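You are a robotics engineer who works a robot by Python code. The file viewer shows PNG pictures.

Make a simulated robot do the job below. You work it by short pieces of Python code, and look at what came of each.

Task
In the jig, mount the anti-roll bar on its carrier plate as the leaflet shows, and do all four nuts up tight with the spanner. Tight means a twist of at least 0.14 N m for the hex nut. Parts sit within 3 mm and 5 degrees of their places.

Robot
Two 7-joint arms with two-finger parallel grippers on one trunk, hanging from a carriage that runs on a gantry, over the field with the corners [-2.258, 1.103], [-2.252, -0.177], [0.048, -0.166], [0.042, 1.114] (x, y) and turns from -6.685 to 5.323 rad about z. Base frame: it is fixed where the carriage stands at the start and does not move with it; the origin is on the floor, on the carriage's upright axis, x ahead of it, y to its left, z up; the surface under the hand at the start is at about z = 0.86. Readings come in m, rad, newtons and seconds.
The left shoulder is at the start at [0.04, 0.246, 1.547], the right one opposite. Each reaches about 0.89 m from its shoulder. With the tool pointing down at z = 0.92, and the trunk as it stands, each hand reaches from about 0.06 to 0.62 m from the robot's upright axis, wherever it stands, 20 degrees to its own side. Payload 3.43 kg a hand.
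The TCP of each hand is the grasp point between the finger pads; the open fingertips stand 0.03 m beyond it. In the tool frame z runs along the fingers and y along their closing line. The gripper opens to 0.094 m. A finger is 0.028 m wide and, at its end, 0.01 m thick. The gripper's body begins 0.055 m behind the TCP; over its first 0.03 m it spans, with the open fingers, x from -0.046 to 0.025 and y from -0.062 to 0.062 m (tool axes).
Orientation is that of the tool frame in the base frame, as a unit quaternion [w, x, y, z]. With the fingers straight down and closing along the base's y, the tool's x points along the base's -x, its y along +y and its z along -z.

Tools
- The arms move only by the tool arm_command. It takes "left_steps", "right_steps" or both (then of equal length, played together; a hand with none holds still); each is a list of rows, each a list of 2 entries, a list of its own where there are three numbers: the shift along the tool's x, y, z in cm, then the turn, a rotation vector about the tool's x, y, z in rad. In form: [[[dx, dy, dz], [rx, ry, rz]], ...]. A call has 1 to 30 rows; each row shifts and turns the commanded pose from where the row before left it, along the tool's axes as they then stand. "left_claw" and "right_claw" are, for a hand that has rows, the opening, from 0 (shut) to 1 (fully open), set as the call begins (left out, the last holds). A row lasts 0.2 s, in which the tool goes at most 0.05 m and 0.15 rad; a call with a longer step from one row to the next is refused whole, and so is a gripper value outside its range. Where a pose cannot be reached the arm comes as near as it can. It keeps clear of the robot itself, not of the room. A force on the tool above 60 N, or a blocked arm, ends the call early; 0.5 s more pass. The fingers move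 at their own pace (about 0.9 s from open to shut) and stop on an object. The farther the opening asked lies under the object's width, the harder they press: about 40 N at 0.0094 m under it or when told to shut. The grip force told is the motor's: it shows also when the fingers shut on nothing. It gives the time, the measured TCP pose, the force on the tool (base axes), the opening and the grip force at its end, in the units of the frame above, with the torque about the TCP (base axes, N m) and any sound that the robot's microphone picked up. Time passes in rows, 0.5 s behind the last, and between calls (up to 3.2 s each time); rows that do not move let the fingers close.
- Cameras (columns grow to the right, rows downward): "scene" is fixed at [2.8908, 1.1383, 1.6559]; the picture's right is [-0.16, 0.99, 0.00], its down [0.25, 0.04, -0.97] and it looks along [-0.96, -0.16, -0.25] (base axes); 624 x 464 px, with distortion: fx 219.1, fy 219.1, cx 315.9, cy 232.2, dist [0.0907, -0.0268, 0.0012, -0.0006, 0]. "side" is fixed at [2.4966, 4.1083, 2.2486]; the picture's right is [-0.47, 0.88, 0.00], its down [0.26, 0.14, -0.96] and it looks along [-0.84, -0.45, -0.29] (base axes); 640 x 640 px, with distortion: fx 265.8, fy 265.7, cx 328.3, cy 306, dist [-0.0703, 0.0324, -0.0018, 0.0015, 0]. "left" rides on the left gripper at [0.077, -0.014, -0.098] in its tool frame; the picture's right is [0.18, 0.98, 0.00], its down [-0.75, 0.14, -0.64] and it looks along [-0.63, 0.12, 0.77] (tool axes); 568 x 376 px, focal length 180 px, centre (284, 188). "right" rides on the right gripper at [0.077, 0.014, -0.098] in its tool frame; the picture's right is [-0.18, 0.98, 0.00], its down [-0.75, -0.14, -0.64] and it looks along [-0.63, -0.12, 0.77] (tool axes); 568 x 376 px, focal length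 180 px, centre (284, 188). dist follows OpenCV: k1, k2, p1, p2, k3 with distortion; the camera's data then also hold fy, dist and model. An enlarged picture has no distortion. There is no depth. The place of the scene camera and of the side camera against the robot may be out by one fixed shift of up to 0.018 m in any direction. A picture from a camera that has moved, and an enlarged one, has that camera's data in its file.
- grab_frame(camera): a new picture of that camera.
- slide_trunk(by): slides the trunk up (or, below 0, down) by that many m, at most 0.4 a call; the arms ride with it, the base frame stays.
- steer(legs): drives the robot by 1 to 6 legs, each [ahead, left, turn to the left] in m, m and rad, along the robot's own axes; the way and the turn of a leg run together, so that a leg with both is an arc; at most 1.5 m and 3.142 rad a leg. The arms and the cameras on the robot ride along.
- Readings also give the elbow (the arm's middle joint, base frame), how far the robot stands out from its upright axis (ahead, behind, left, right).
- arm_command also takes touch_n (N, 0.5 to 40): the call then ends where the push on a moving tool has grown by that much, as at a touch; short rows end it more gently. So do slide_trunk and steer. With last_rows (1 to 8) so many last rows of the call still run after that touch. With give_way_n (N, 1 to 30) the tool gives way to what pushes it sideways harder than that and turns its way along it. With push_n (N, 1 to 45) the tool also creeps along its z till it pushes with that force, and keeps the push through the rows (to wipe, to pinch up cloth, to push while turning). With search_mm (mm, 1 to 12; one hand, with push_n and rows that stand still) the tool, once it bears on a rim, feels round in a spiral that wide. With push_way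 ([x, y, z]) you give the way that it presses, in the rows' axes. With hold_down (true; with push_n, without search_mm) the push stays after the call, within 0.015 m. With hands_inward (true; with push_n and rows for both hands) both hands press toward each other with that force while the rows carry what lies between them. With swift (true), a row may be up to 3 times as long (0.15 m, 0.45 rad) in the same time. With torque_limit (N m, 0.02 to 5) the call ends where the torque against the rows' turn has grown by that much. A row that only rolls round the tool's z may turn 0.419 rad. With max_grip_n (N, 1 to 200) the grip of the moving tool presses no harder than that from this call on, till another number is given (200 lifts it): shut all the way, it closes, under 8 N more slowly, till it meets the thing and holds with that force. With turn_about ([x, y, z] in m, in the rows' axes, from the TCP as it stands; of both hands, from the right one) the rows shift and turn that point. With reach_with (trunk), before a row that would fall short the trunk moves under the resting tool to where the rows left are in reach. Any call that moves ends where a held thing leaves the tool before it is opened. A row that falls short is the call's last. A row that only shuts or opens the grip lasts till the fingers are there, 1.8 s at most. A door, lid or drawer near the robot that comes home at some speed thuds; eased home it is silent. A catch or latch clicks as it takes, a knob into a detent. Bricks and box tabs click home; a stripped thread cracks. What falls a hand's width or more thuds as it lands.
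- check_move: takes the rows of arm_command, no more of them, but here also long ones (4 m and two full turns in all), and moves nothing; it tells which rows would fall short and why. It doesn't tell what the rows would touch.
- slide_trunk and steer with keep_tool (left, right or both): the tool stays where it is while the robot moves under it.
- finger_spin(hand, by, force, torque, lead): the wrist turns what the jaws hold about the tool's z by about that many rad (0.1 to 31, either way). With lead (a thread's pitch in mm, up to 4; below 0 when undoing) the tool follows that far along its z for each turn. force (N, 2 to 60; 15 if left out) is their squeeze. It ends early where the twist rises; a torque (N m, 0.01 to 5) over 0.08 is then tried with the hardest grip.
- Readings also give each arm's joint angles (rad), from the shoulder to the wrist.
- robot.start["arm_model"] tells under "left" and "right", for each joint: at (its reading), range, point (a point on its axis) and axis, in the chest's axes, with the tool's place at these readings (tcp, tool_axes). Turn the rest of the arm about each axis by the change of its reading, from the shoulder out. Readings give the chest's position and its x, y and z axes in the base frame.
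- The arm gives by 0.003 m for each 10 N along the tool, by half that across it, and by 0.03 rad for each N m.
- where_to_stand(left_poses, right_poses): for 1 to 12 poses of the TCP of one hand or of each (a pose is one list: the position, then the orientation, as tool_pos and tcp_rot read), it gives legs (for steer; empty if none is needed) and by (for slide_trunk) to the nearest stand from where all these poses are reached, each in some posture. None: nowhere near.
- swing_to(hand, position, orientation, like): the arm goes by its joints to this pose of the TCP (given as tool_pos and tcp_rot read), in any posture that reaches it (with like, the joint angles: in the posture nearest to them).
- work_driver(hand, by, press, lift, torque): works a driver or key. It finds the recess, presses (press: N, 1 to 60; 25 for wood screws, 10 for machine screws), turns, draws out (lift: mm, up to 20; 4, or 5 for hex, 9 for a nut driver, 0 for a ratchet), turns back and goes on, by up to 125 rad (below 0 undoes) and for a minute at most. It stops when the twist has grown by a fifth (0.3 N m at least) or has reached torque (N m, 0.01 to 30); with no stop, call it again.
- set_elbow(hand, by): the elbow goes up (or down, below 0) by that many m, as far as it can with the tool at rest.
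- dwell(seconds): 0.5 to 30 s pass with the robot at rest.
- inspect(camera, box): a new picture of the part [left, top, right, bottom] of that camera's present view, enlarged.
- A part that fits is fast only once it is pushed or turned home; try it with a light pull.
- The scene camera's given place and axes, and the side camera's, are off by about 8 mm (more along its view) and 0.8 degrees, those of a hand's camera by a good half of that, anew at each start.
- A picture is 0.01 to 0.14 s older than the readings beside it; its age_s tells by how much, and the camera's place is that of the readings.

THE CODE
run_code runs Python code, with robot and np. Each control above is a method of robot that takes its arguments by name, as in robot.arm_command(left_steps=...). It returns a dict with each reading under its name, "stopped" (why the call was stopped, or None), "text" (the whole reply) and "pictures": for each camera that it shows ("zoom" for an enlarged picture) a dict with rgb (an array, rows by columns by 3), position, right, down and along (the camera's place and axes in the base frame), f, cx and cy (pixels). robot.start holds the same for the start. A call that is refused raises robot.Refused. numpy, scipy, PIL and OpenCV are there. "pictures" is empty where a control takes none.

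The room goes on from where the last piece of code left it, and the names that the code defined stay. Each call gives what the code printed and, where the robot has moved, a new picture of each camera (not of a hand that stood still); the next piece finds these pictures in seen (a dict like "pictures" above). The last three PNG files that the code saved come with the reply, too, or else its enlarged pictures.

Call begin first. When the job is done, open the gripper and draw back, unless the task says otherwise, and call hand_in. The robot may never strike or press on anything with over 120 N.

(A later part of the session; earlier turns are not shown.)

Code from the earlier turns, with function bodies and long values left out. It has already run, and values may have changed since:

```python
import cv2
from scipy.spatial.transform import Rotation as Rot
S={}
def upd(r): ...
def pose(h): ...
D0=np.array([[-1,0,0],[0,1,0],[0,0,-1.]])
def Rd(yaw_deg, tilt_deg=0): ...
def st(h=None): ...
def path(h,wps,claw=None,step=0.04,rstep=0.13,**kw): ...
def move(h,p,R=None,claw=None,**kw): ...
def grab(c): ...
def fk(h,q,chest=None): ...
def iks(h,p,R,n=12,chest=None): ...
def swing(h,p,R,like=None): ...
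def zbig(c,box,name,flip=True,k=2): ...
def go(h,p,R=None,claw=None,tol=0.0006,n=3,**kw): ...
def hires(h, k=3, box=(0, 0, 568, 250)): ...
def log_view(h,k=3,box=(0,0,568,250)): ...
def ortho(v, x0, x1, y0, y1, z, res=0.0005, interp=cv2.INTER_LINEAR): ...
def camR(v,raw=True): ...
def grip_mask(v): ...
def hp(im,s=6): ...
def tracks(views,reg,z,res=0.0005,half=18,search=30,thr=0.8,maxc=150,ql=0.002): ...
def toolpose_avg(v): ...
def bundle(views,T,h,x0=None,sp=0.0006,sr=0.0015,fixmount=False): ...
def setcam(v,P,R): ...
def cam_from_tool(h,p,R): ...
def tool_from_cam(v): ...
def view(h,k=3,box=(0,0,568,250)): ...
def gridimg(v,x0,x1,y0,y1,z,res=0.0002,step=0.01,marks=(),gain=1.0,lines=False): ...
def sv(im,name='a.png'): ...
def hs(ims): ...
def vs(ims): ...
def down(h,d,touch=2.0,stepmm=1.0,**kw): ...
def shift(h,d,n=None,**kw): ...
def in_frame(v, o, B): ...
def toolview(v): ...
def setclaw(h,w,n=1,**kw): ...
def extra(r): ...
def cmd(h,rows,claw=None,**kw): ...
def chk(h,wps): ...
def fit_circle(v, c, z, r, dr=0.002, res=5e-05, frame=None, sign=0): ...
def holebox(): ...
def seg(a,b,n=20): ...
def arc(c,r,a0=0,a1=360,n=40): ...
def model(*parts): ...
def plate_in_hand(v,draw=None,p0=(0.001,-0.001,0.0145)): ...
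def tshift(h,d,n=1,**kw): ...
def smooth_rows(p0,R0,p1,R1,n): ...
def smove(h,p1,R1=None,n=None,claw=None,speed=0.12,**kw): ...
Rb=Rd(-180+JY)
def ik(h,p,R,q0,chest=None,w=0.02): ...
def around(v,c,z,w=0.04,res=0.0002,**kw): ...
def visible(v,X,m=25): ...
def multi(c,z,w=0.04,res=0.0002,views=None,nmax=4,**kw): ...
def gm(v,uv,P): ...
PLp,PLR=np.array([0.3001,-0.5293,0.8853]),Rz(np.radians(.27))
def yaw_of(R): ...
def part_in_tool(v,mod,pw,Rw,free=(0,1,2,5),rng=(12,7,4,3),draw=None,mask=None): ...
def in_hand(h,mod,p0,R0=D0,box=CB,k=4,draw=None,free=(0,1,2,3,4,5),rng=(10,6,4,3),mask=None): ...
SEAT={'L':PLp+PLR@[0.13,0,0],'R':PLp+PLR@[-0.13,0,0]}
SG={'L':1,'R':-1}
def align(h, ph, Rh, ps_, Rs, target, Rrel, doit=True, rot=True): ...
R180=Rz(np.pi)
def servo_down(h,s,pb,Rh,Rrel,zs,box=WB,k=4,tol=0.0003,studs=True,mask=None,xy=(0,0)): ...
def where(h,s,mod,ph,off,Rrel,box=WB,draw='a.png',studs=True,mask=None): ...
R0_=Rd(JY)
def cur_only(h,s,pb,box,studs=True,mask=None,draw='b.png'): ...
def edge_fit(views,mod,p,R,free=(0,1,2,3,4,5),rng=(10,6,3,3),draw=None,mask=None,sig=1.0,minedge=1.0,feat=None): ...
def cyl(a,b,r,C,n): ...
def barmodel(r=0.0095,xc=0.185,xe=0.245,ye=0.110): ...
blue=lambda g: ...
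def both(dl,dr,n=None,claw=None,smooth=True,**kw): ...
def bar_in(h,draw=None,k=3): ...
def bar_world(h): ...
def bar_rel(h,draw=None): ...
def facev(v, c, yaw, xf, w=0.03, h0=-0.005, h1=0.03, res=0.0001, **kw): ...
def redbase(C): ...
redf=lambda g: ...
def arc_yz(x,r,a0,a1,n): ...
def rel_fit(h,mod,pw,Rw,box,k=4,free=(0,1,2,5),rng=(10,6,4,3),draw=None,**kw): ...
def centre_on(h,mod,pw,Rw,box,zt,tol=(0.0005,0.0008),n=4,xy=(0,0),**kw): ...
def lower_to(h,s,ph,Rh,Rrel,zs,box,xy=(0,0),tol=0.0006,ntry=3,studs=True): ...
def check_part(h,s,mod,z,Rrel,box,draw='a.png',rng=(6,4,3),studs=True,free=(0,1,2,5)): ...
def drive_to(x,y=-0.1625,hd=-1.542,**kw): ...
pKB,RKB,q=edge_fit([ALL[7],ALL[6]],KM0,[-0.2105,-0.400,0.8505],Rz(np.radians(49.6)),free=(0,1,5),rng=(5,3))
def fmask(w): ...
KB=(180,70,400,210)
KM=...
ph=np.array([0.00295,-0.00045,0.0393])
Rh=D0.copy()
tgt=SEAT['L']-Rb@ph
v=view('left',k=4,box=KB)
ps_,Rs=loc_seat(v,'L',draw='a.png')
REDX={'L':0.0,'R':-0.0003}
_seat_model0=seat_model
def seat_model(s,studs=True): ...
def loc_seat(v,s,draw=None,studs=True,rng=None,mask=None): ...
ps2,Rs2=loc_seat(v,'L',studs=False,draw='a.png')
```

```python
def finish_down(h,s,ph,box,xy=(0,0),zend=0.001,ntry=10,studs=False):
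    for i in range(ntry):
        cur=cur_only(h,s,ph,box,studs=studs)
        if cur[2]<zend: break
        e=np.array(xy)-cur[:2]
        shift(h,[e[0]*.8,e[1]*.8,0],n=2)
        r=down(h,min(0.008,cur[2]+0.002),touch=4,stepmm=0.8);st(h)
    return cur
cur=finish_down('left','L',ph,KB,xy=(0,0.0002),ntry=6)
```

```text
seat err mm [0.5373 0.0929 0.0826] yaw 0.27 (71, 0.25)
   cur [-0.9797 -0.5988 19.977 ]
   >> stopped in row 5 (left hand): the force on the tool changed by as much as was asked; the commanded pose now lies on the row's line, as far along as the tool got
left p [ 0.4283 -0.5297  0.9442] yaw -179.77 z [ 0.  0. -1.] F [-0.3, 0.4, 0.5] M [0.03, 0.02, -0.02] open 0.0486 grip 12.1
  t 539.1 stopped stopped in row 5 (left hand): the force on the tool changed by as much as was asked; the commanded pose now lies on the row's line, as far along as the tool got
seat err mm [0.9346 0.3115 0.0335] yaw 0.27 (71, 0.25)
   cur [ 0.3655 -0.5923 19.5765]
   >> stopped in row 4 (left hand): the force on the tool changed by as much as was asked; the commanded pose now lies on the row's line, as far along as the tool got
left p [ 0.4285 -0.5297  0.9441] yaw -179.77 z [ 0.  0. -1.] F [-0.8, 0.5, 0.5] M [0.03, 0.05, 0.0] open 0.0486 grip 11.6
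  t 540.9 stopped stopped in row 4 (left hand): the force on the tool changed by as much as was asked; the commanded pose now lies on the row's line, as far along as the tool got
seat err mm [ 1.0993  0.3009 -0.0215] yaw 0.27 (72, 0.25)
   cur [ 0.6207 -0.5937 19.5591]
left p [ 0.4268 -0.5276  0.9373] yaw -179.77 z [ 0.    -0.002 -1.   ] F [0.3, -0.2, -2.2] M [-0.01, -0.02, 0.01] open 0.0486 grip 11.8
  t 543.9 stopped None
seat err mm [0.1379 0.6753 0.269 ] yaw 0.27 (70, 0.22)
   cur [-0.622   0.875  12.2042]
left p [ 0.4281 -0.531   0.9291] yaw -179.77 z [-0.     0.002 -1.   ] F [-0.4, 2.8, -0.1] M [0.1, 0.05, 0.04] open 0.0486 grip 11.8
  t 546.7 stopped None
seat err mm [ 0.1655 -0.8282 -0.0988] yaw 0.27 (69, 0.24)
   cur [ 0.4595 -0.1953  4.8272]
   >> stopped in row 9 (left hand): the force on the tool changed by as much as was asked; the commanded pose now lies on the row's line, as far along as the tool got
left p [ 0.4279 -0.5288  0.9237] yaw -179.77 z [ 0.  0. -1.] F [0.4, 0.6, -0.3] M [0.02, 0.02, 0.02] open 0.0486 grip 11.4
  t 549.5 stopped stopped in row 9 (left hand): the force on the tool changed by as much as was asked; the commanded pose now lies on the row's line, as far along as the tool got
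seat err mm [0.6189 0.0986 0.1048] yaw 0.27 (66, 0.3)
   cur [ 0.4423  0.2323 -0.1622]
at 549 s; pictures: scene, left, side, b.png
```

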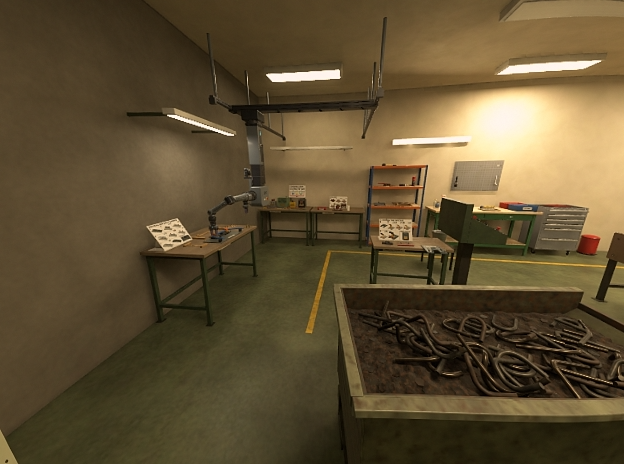

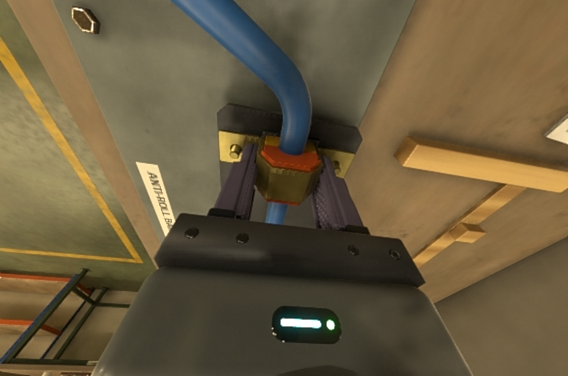

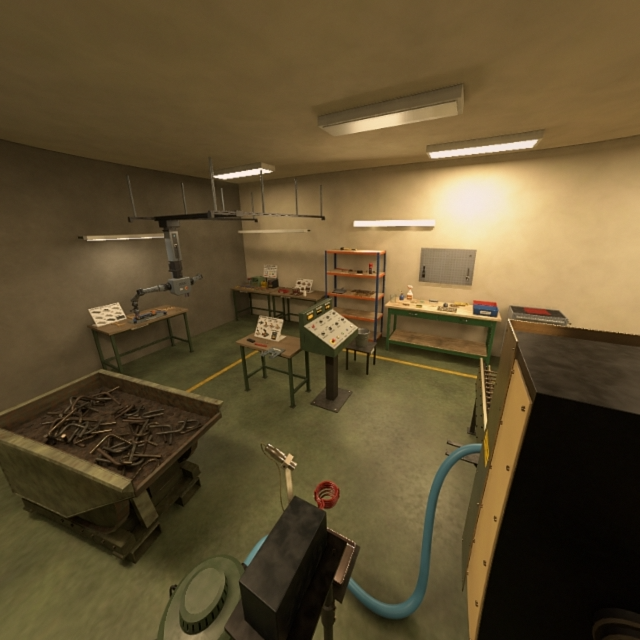

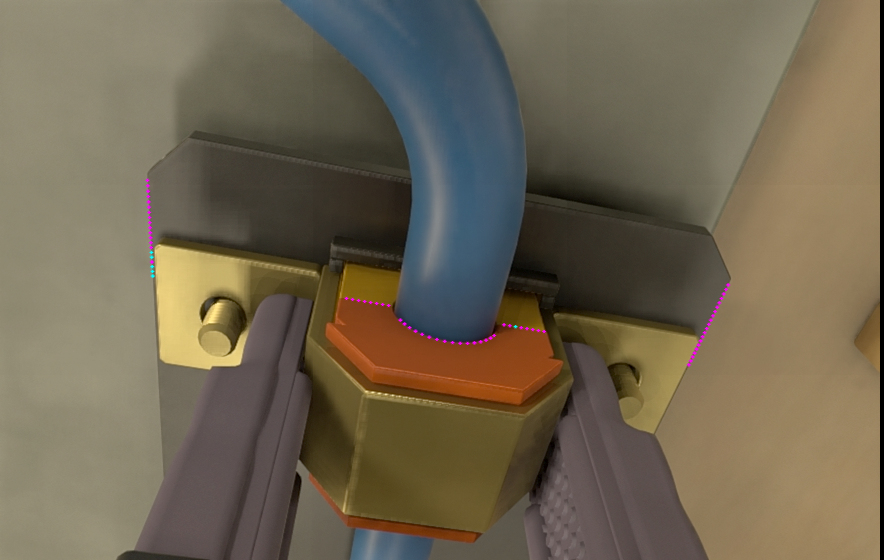

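```python
setclaw('left',0.055,n=2);st('left')
shift('left',[0,0,0.02],n=8);shift('left',[0,0,0.06],n=4)
move('left',[0.40,-0.53,1.01],Rb);upd(robot.dwell(seconds=.5))
check_part('left','L',KM,0.0,R180,(200,20,400,150),rng=(5,4,3));
gK=Rd(yaw_of(RKB))
wp=[([-0.28,-0.50,1.02],Rd(-20)),([*pKB[:2],0.99],gK),([*pKB[:2],0.945],gK)]
print(chk('right',wp+[([*pKB[:2],0.888],gK),([*pKB[:2],1.0],gK)]))
```

```text
left p [ 0.4279 -0.5288  0.9237] yaw -179.77 z [ 0.  0. -1.] F [0.4, 0.3, -0.4] M [-0.02, 0.01, 0.02] open 0.0549 grip 0.1
  t 550.5 stopped None
seat err mm [-0.2238 -0.3968 -0.0491] yaw 0.22 (115, 0.31)
part in seat frame [0.6717 0.3379 0.2617] [-0.      0.     -0.0427] (98, 0.37)
every row is in reach
at 555 s; pictures: scene, left, side, a.png
```

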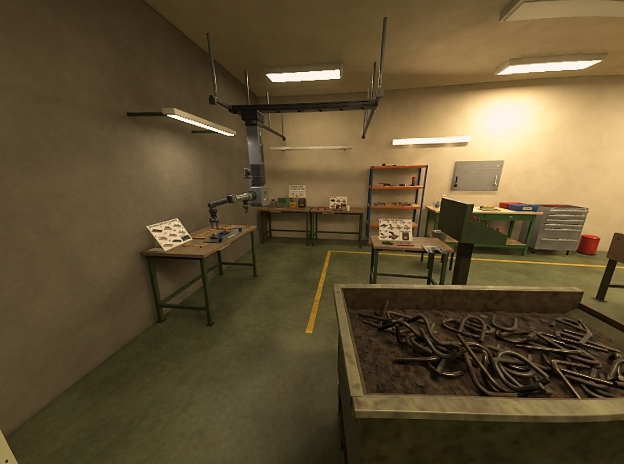

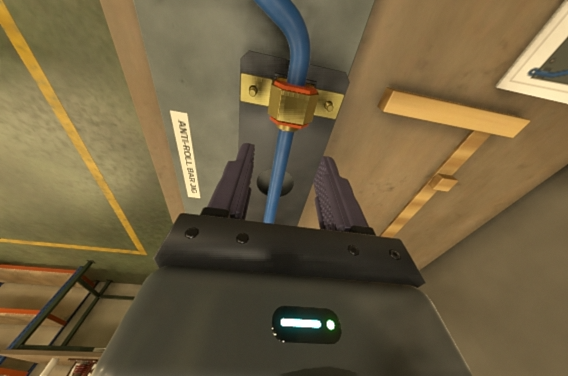

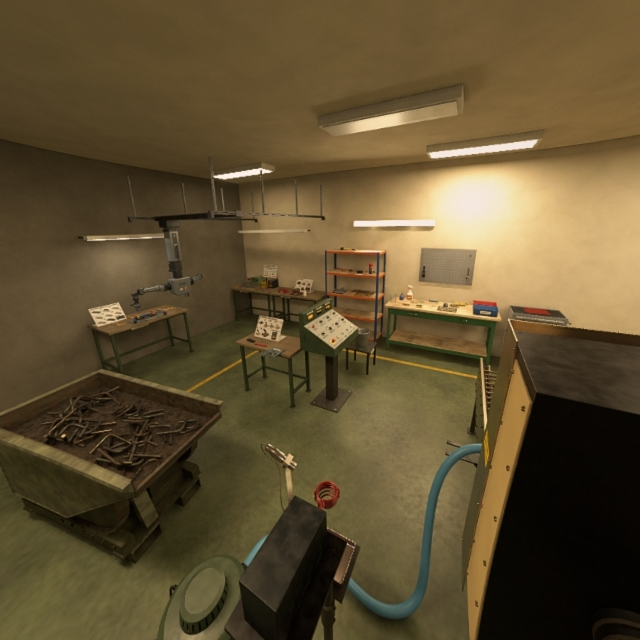

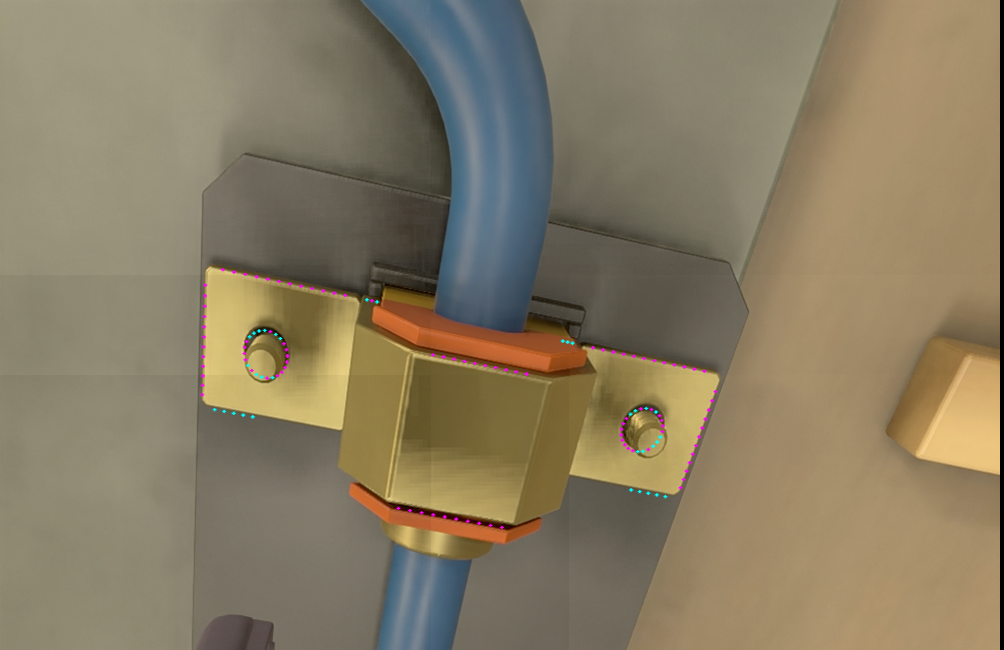

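```python
KM=model(*[arc([0,s*.044,.004],.0048,n=24) for s in(1,-1)],seg([-.014,-.010,.0405],[-.014,.010,.0405],10),seg([.014,-.012,.0445],[.014,.012,.0445],10),
  *[seg([-.012,s*.0578,.0037],[.012,s*.0578,.0037],12) for s in(1,-1)],*[seg([-.0136,s*.027,0.0003],[-.0136,s*.056,0.0003],12) for s in(1,-1)],
  *[seg([-.014,s*.0206,0.0],[-.014,s*.024,0.0],3) for s in(1,-1)],*[seg([.0133,s*.045,0.0037],[.0133,s*.056,0.0037],5) for s in(1,-1)])
KBR=(170,65,400,205)
path('right',wp,claw=0.66);upd(robot.dwell(seconds=.5))
p,R,pt,Rt,v=rel_fit('right',KM,pKB,RKB,KBR,draw='a.png',mask=fmask(0.062),rng=(6,4,3))
gK=Rd(yaw_of(R));go('right',[*p[:2],0.915],gK,n=1)
p,R,pt,Rt,v=rel_fit('right',KM,p,R,KBR,draw='a.png',mask=fmask(0.062),rng=(6,4,3),free=(0,1))
tshift('right',[pt[0],pt[1],pt[2]-0.041],n=12,touch_n=4);st('right')
p,R,pt,Rt,v=rel_fit('right',KM,p,R,KBR,draw='a.png',mask=fmask(0.062),rng=(5,4,3),free=(0,1))
setclaw('right',0,n=2,max_grip_n=15);st('right')
smove('right',pose('right')[0]+[0,0,0.125]);st('right')
ph,Rh,v=in_hand('right',KM,[pt[0],0,pt[2]],box=KBR,k=5,draw='b.png',mask=fmask(0.0486),rng=(6,4,3),free=(0,1,2,5))
drive_to(0.04)
```

```text
world [-0.2115 -0.4008  0.8504] yaw 49.59 | in tool mm [ 0.2419  0.5051 95.9025] rot [-0.1071 -0.2516  0.1033] (114, 0.48)
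 world [-0.2112 -0.4014  0.8504] yaw 49.59 | in tool mm [-0.6047 -0.8761 63.5424] rot [0.2395 0.0759 0.0726] (73, 0.6)
right p [-0.2123 -0.4012  0.8911] yaw 49.69 z [-0.0017  0.0036 -1.    ] F [-0.8, -0.9, -0.2] M [0.0, 0.01, 0.0] open 0.0623 grip 0.1
  t 563.7 stopped None
 world [-0.2118 -0.4013  0.8504] yaw 49.59 | in tool mm [-0.4101 -1.5026 40.3346] rot [0.2987 0.0966 0.1331] (45, 0.42)
right p [-0.2123 -0.4011  0.891 ] yaw 49.69 z [-0.0017  0.0036 -1.    ] F [-0.1, -0.3, 0.0] M [-0.02, -0.02, 0.01] open 0.0486 grip 12.7
  t 565.5 stopped None
right p [-0.2131 -0.4012  1.0161] yaw 49.69 z [-0.0017  0.0036 -1.    ] F [0.1, -0.2, -1.5] M [-0.02, 0.02, -0.03] open 0.0486 grip 12.6
  t 567.5 stopped None
in hand mm [-0.1098  0.0724 39.7349] rot deg [0.     0.     0.0636] (59, 0.08)
robot at [0.0361, -0.1617, -1.541]
at 569 s; pictures: scene, right, left, side, a.png, b.png
```

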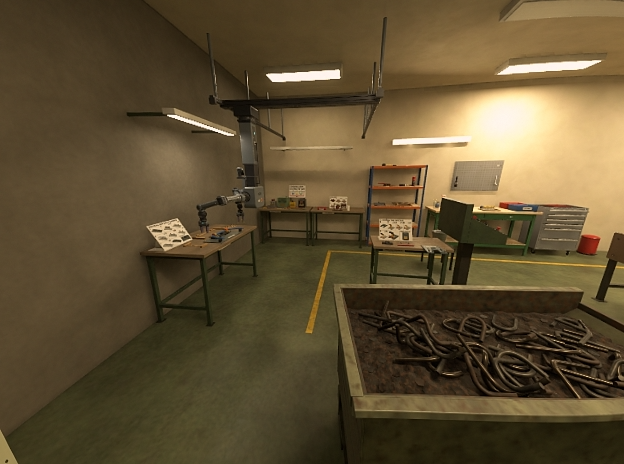

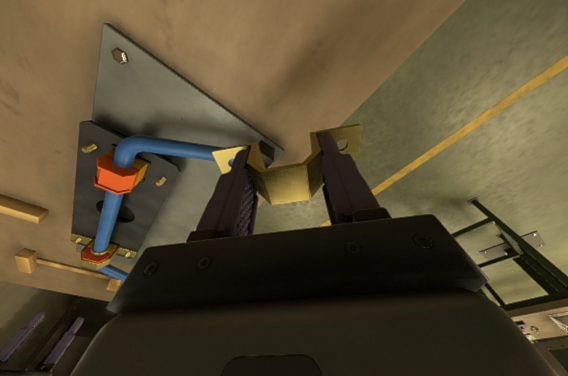

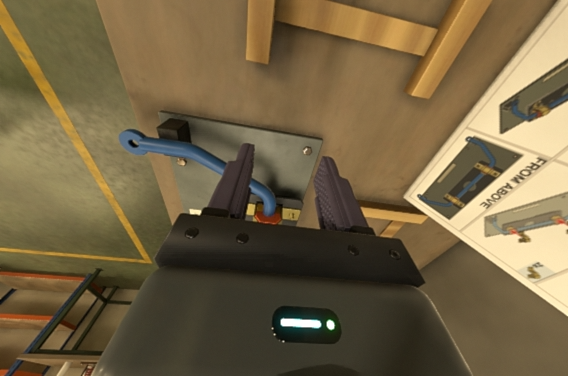

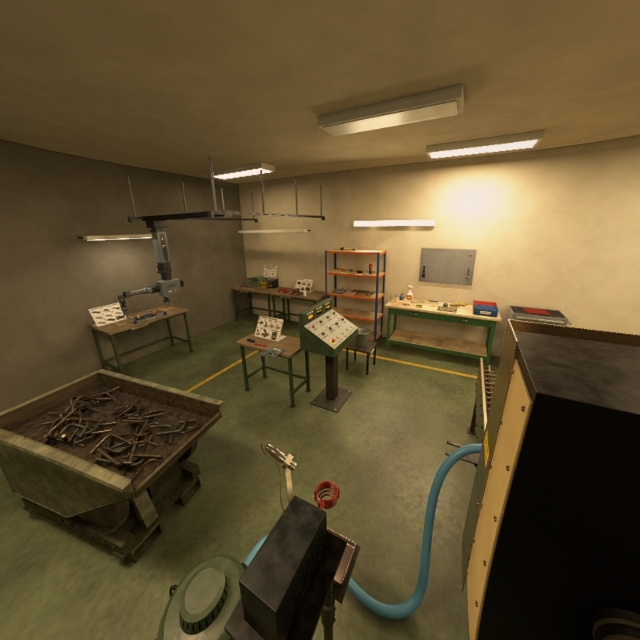

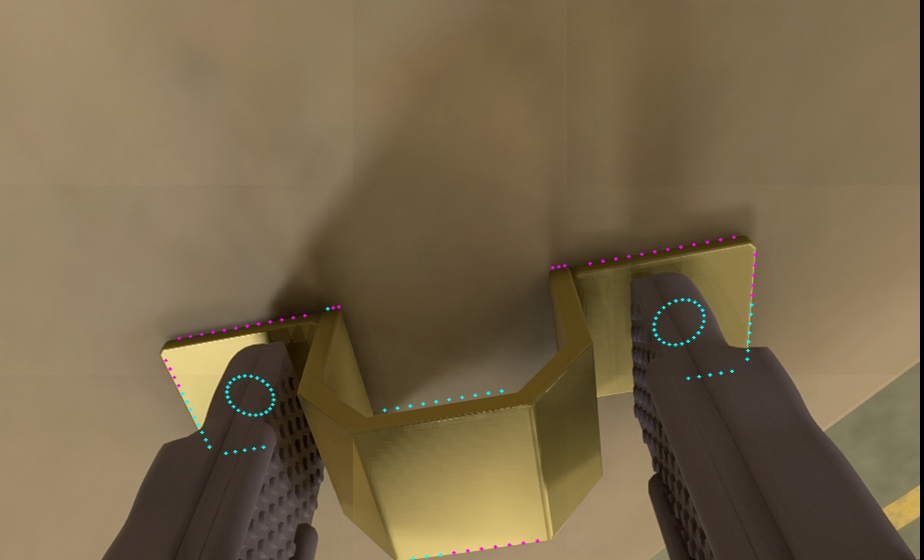

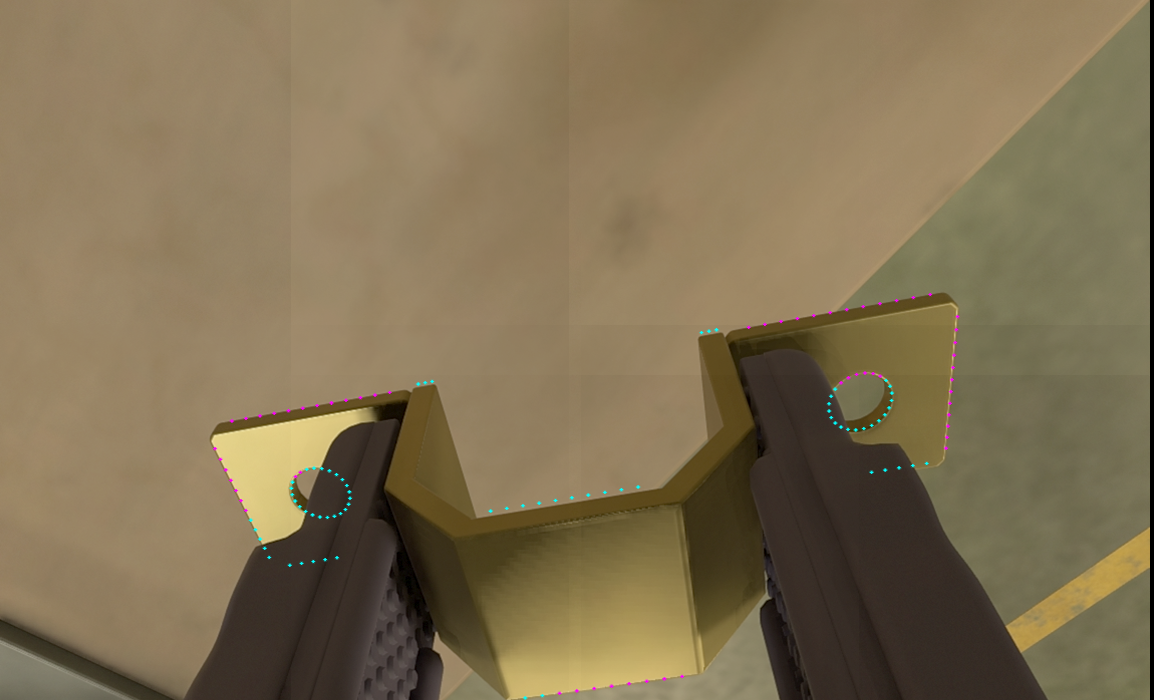

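```python
ph=np.array([-0.0002,0.00007,0.0397]);Rh=D0.copy()
tgt=SEAT['R']-R0_@ph+[0.0005,-0.0007,0]
print(chk('right',[([*tgt[:2],1.01],R0_),([*tgt[:2],0.92],R0_)]))
smove('right',[*tgt[:2],1.01],R0_,speed=0.25)
go('right',[*tgt[:2],0.976],R0_,n=1);st('right')
v=view('right',k=4,box=KBR);ps_,Rs=loc_seat(v,'R',draw='a.png');ps2,Rs2=loc_seat(v,'R',studs=False,draw='b.png');print((ps2-ps_)*1000)
cur=align('right',ph,Rh,ps_,Rs,[0,0,None],np.eye(3),rot='z')
cur=lower_to('right','R',ph,Rh,np.eye(3),[0.036,0.026,0.016],KBR,xy=(-0.0002,-0.0002),studs=False)
```

```text
every row is in reach
right p [ 0.1718 -0.5286  0.9765] yaw 0.11 z [-0.008 -0.    -1.   ] F [-0.3, -0.2, -1.9] M [0.02, 0.0, -0.03] open 0.0486 grip 13.1
  t 573.1 stopped None
seat err mm [ 1.6694 -0.0346  0.5688] yaw 0.62 (104, 0.42)
seat err mm [ 1.0194 -0.117   0.583 ] yaw 0.27 (71, 0.23)
[ 0.6504 -0.0804 -0.0089]
part in seat frame mm [ 0.1067  0.0209 50.4791] rot needed deg (tool axes) [ 0.0624 -0.4742 -0.4492]
seat err mm [ 0.9491 -0.5839  0.1358] yaw 0.27 (71, 0.24)
   cur [ 0.9013 -0.0097 52.054 ]
seat err mm [ 0.6584 -1.1551  0.3839] yaw 0.27 (71, 0.23)
   cur [-0.1677  0.11   52.5382]
seat err mm [ 0.2846 -0.6691  0.2625] yaw 0.27 (71, 0.25)
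   cur [-0.2074  0.873  35.6593]
seat err mm [ 0.2948 -0.4956  0.5291] yaw 0.27 (72, 0.2)
   cur [-0.0479 -0.1335 36.1949]
seat err mm [ 0.2265 -0.2127  0.138 ] yaw 0.27 (72, 0.16)
   cur [-1.1948 -0.0155 26.327 ]
seat err mm [ 0.6702 -0.3403  0.3516] yaw 0.27 (71, 0.21)
   cur [-0.2028 -0.8033 26.8593]
seat err mm [ 0.522  -0.0894  0.2673] yaw 0.27 (72, 0.22)
   cur [ 0.6517 -0.6406 26.386 ]
seat err mm [-0.4204 -1.1331  0.3226] yaw 0.27 (72, 0.25)
   end [-1.9576 -0.4418 17.5042]
right p [ 0.1681 -0.5317  0.9437] yaw 0.57 z [-0.008  0.002 -1.   ] F [0.2, 0.0, -2.5] M [0.04, 0.02, 0.01] open 0.0486 grip 12.7
  t 584.9 stopped None
at 585 s; pictures: scene, right, side, a.png, b.png
```

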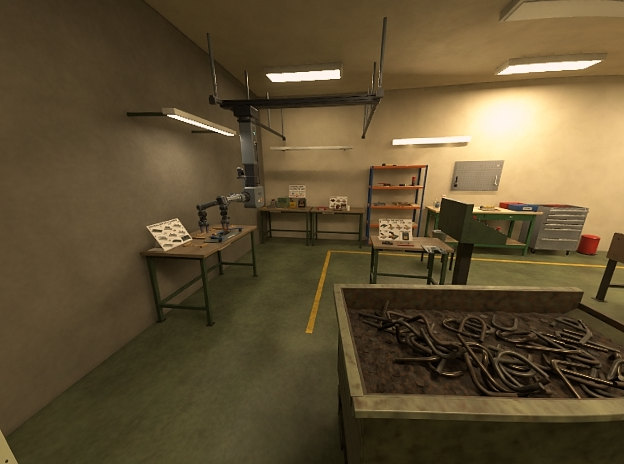

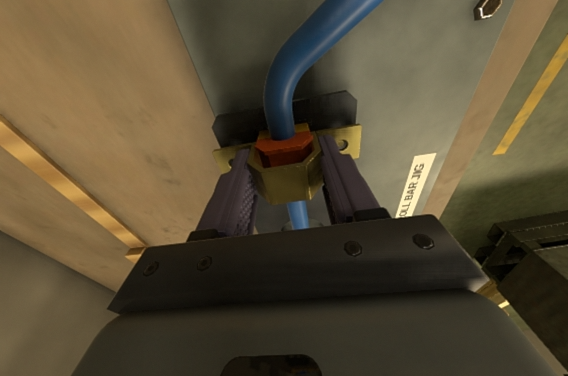

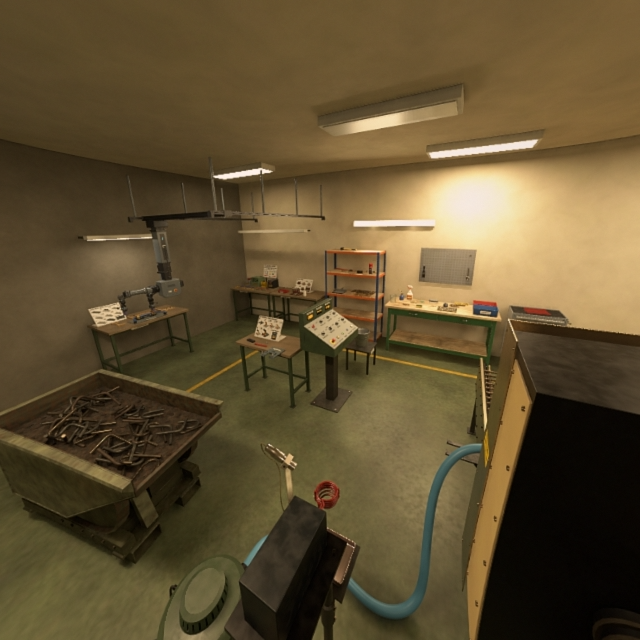

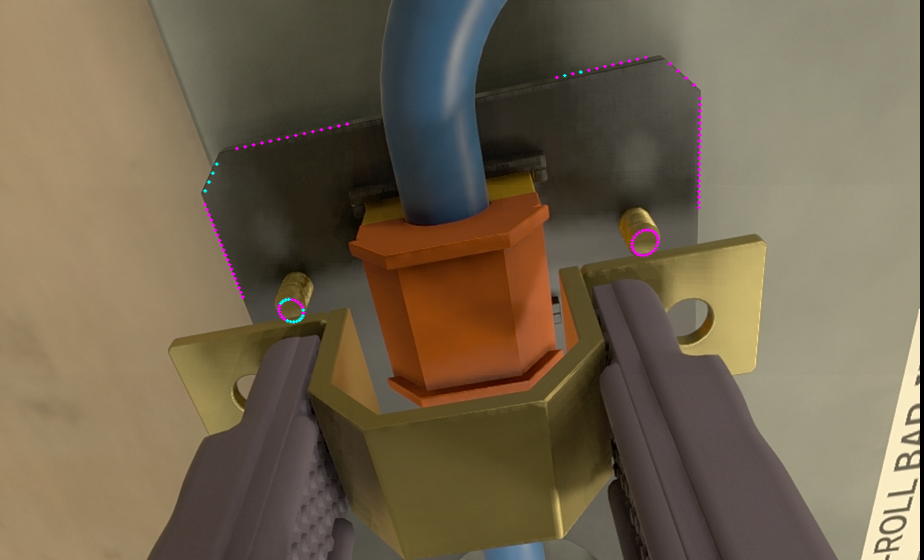

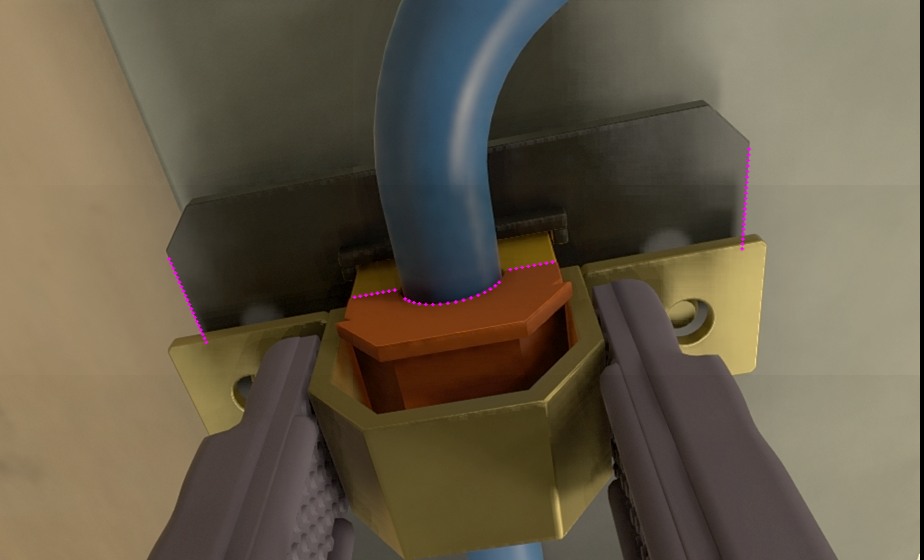

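```python
shift('right',[0.002,0.0002,0],n=3)
cur=cur_only('right','R',ph,KBR,studs=False)
for i in range(6):
    if cur[2]<0.001: break
    e=np.array([0.0003,-0.0002])-cur[:2]
    r=shift('right',[e[0]*.7,e[1]*.7,-min(0.006,cur[2]+0.002)],n=8,touch_n=4);st('right')
    cur=cur_only('right','R',ph,KBR,studs=False)
```

```text
seat err mm [-0.0337 -0.7696 -0.0682] yaw 0.27 (72, 0.24)
   cur [ 0.6     0.0694 17.23  ]
   >> stopped in row 8 (right hand): the force on the tool changed by as much as was asked; the commanded pose now lies on the row's line, as far along as the tool got
right p [ 0.1713 -0.5292  0.9383] yaw 0.57 z [-0.01 -0.   -1.  ] F [-0.9, 0.2, -1.5] M [-0.06, 0.06, -0.09] open 0.0486 grip 12.3
  t 587.9 stopped stopped in row 8 (right hand): the force on the tool changed by as much as was asked; the commanded pose now lies on the row's line, as far along as the tool got
seat err mm [ 0.4049 -0.0771  0.1108] yaw 0.27 (72, 0.14)
   cur [ 0.6118  0.2459 13.155 ]
   >> stopped in row 3 (right hand): the force on the tool changed by as much as was asked; the commanded pose now lies on the row's line, as far along as the tool got
right p [ 0.1713 -0.5291  0.9383] yaw 0.57 z [-0.008 -0.    -1.   ] F [-0.4, -0.8, 0.1] M [-0.08, 0.03, -0.01] open 0.0486 grip 12.5
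  t 589.0 stopped stopped in row 3 (right hand): the force on the tool changed by as much as was asked; the commanded pose now lies on the row's line, as far along as the tool got
seat err mm [ 0.6467 -0.0901  0.1307] yaw 0.27 (72, 0.23)
   cur [ 0.5573  0.2846 13.1594]
   >> stopped in row 3 (right hand): the force on the tool changed by as much as was asked; the commanded pose now lies on the row's line, as far along as the tool got
right p [ 0.1711 -0.5293  0.9376] yaw 0.57 z [-0.01    0.0019 -0.9999] F [-1.6, -0.6, -2.3] M [0.01, 0.05, -0.09] open 0.0486 grip 12.0
  t 590.1 stopped stopped in row 3 (right hand): the force on the tool changed by as much as was asked; the commanded pose now lies on the row's line, as far along as the tool got
seat err mm [ 0.5459 -0.0736  0.3483] yaw 0.27 (70, 0.25)
   cur [-0.1936  0.3415 12.0247]
right p [ 0.1707 -0.5308  0.9341] yaw 0.46 z [-0.016  -0.0021 -0.9999] F [-3.6, -0.6, -1.0] M [-0.05, 0.16, -0.14] open 0.0486 grip 12.4
  t 592.2 stopped None
seat err mm [ 0.7491 -1.1065  0.4986] yaw 0.27 (67, 0.24)
   cur [-0.1485  0.3287  8.4575]
   >> stopped in row 6 (right hand): the force on the tool changed by as much as was asked; the commanded pose now lies on the row's line, as far along as the tool got
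right p [ 0.1703 -0.5299  0.9307] yaw 0.57 z [-0.012   0.0019 -0.9999] F [-2.3, -0.5, -2.5] M [0.01, 0.09, -0.1] open 0.0486 grip 12.3
  t 593.8 stopped stopped in row 6 (right hand): the force on the tool changed by as much as was asked; the commanded pose now lies on the row's line, as far along as the tool got
seat err mm [ 0.9681 -0.9262  0.5891] yaw 0.27 (66, 0.24)
   cur [-0.0431  0.3673  4.3316]
   >> stopped in row 8 (right hand): the force on the tool changed by as much as was asked; the commanded pose now lies on the row's line, as far along as the tool got
right p [ 0.1707 -0.5299  0.9249] yaw 0.57 z [-0.012   0.0019 -0.9999] F [-2.9, -0.4, -3.4] M [0.0, 0.09, -0.14] open 0.0486 grip 12.0
  t 596.0 stopped stopped in row 8 (right hand): the force on the tool changed by as much as was asked; the commanded pose now lies on the row's line, as far along as the tool got
seat err mm [ 0.7114 -1.0552 -0.1081] yaw 0.27 (71, 0.34)
   cur [0.0021 0.28   0.8502]
at 596 s; pictures: scene, right, side, b.png
```

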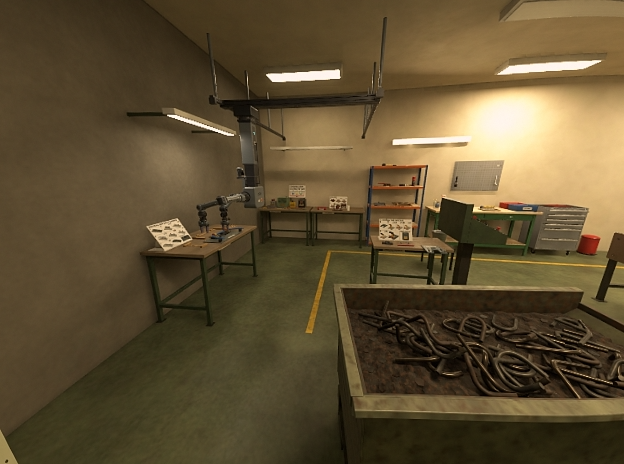

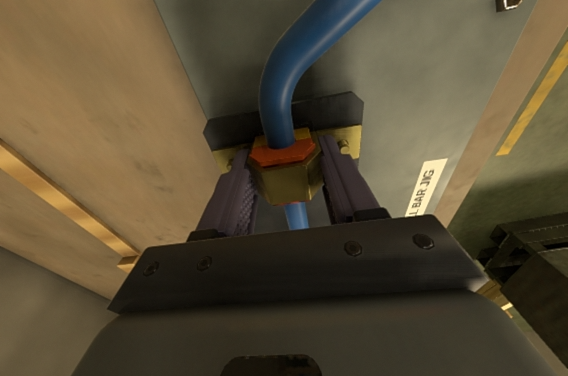

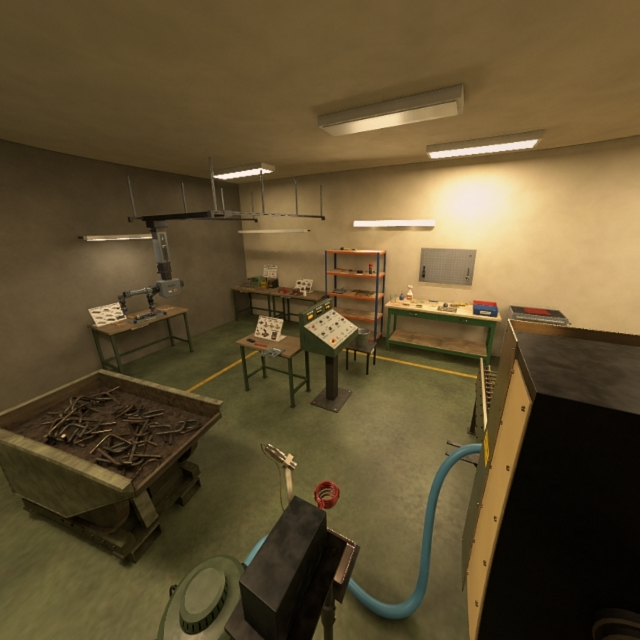

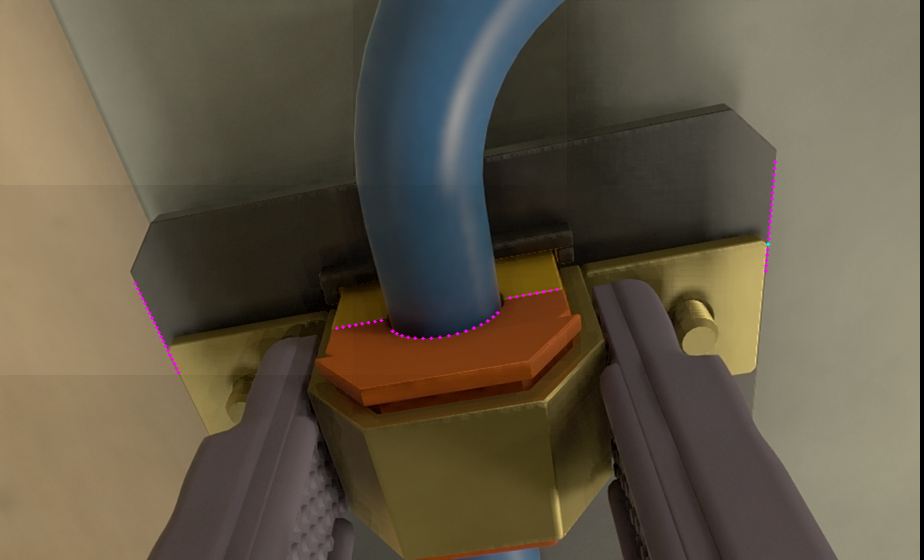

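```python
shift('right',[-0.0005,0,-0.0012],n=3);st('right')
setclaw('right',0.055,n=2);st('right')
shift('right',[0,0,0.02],n=8);shift('right',[0,0,0.06],n=4)
move('right',[0.20,-0.53,1.01],R0_);upd(robot.dwell(seconds=.5))
v1=check_part('right','R',KM,0.0,np.eye(3),(180,10,380,140),rng=(5,4,3))
move('right',[0.17,-0.52,0.99],Rd(-80,10));upd(robot.dwell(seconds=.5))
v2=view('right',k=6,box=(220,40,360,170));sv(v2['rgb'],'b.png')
```

```text
right p [ 0.1707 -0.5302  0.9246] yaw 0.57 z [-0.01    0.0039 -0.9999] F [-3.2, 2.5, 4.6] M [0.1, 0.01, -0.14] open 0.0486 grip 12.8
  t 596.8 stopped None
right p [ 0.1712 -0.5299  0.925 ] yaw 0.46 z [-0.012   0.004  -0.9999] F [0.3, -0.5, -0.6] M [0.02, -0.03, 0.0] open 0.055 grip 0.1
  t 598.9 stopped None
seat err mm [ 0.4039 -1.2547  0.649 ] yaw 0.12 (116, 0.21)
part in seat frame [0.6906 0.4344 0.3027] [-0.     -0.      0.3403] (102, 0.47)
   >> right hand out of reach, approached as far as the arm can: row 11 (row 11: joint 5, 7 at its end (1 is at the shoulder); short by 0.003 m and 0.105 rad)
at 606 s; pictures: scene, right, side, a.png, b.png
```

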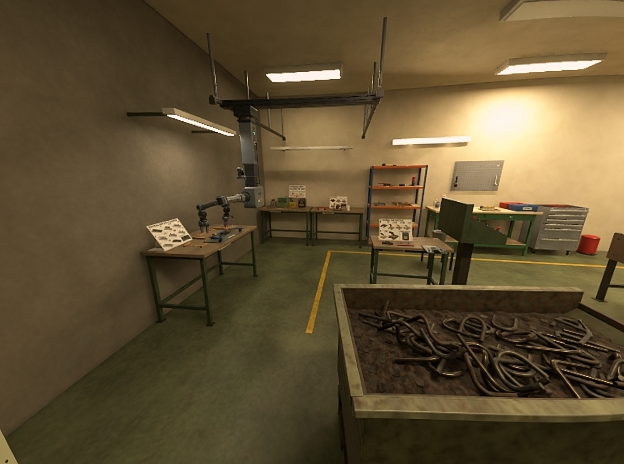

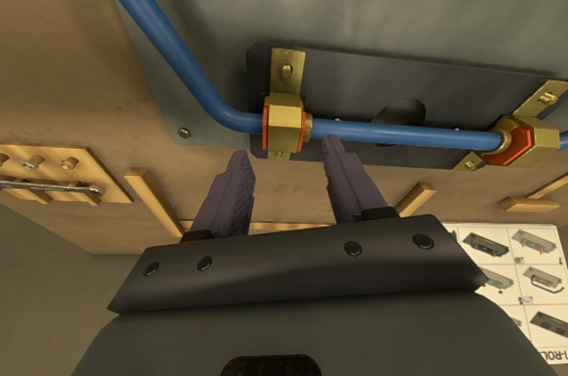

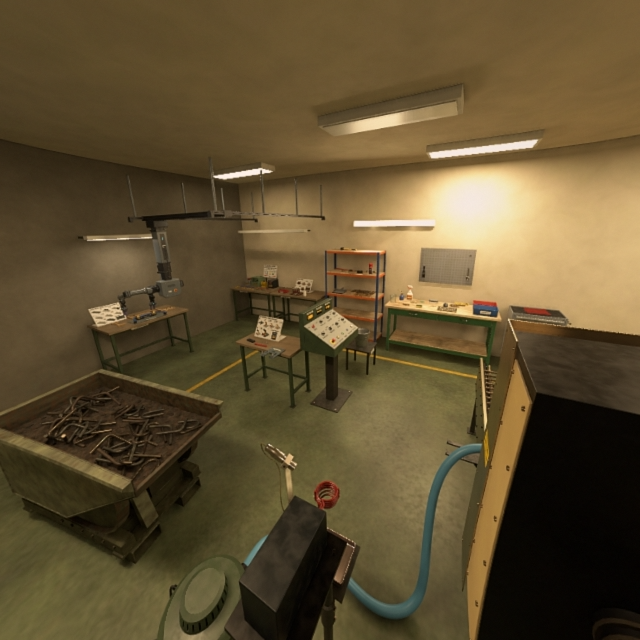

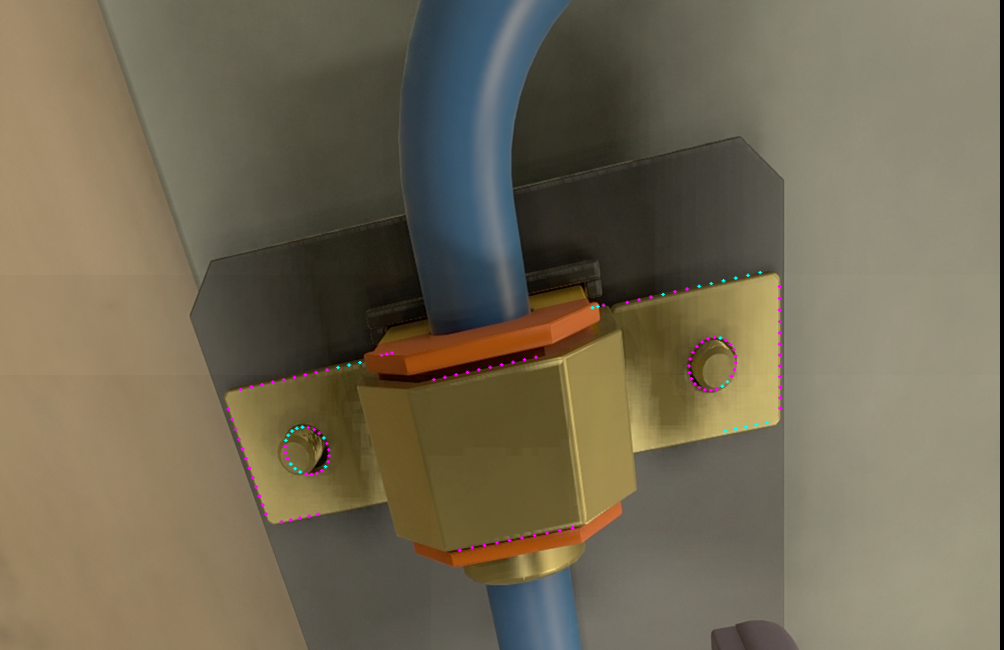

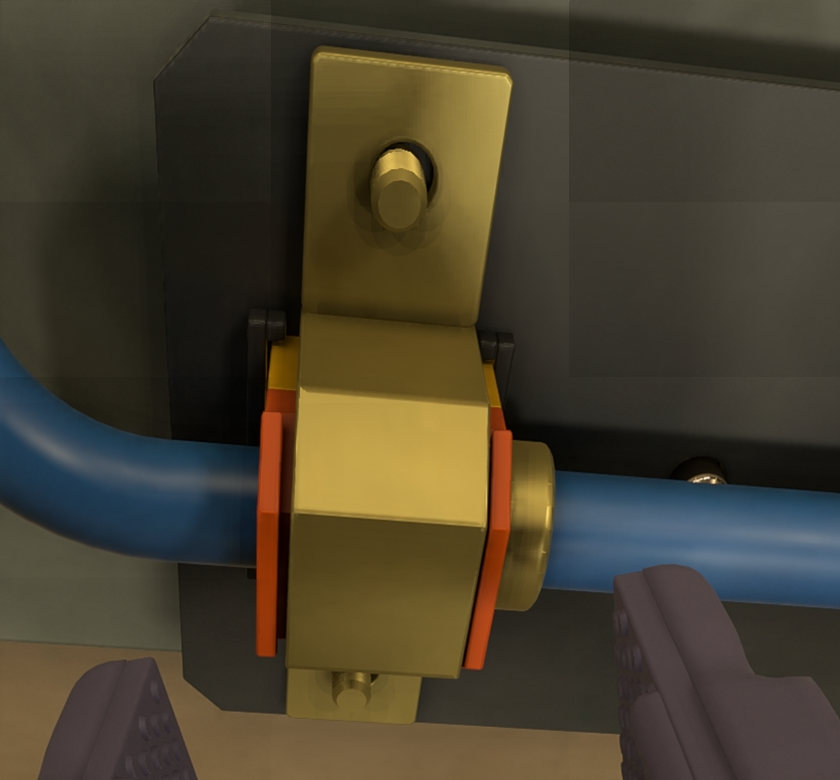

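```python
NV=[]
pn=[([-0.19,-0.665,0.965],Rd(-85,5)),([-0.20,-0.63,0.96],Rd(5,0)),([-0.19,-0.63,0.965],Rd(90,0)),([-0.22,-0.64,0.96],Rd(175,0))]
print(chk('right',[([0.0,-0.6,1.02],Rd(-60))]+pn))
move('right',[0.0,-0.6,1.02],Rd(-60),claw=1.0)
for p_,R_ in pn:
    move('right',p_,R_);upd(robot.dwell(seconds=.5));NV.append(view('right',k=5,box=(130,0,440,200)))
st('right');print(S['right_joint angles'])
sv(vs([hs([cv2.resize(v['rgb'],None,fx=.6,fy=.6,interpolation=cv2.INTER_AREA) for v in NV[i:i+2]]) for i in(0,2)]))
```

```text
every row is in reach
right p [-0.2203 -0.6387  0.9608] yaw 174.96 z [-0.0043 -0.0078 -1.    ] F [0.9, 0.6, 0.7] M [0.02, 0.0, -0.01] open 0.0934 grip 0.0
  t 620.6 stopped None
[1.681, 0.742, -2.182, 1.744, -1.03, -0.016, -2.049]
at 621 s; pictures: scene, right, side, a.png
```

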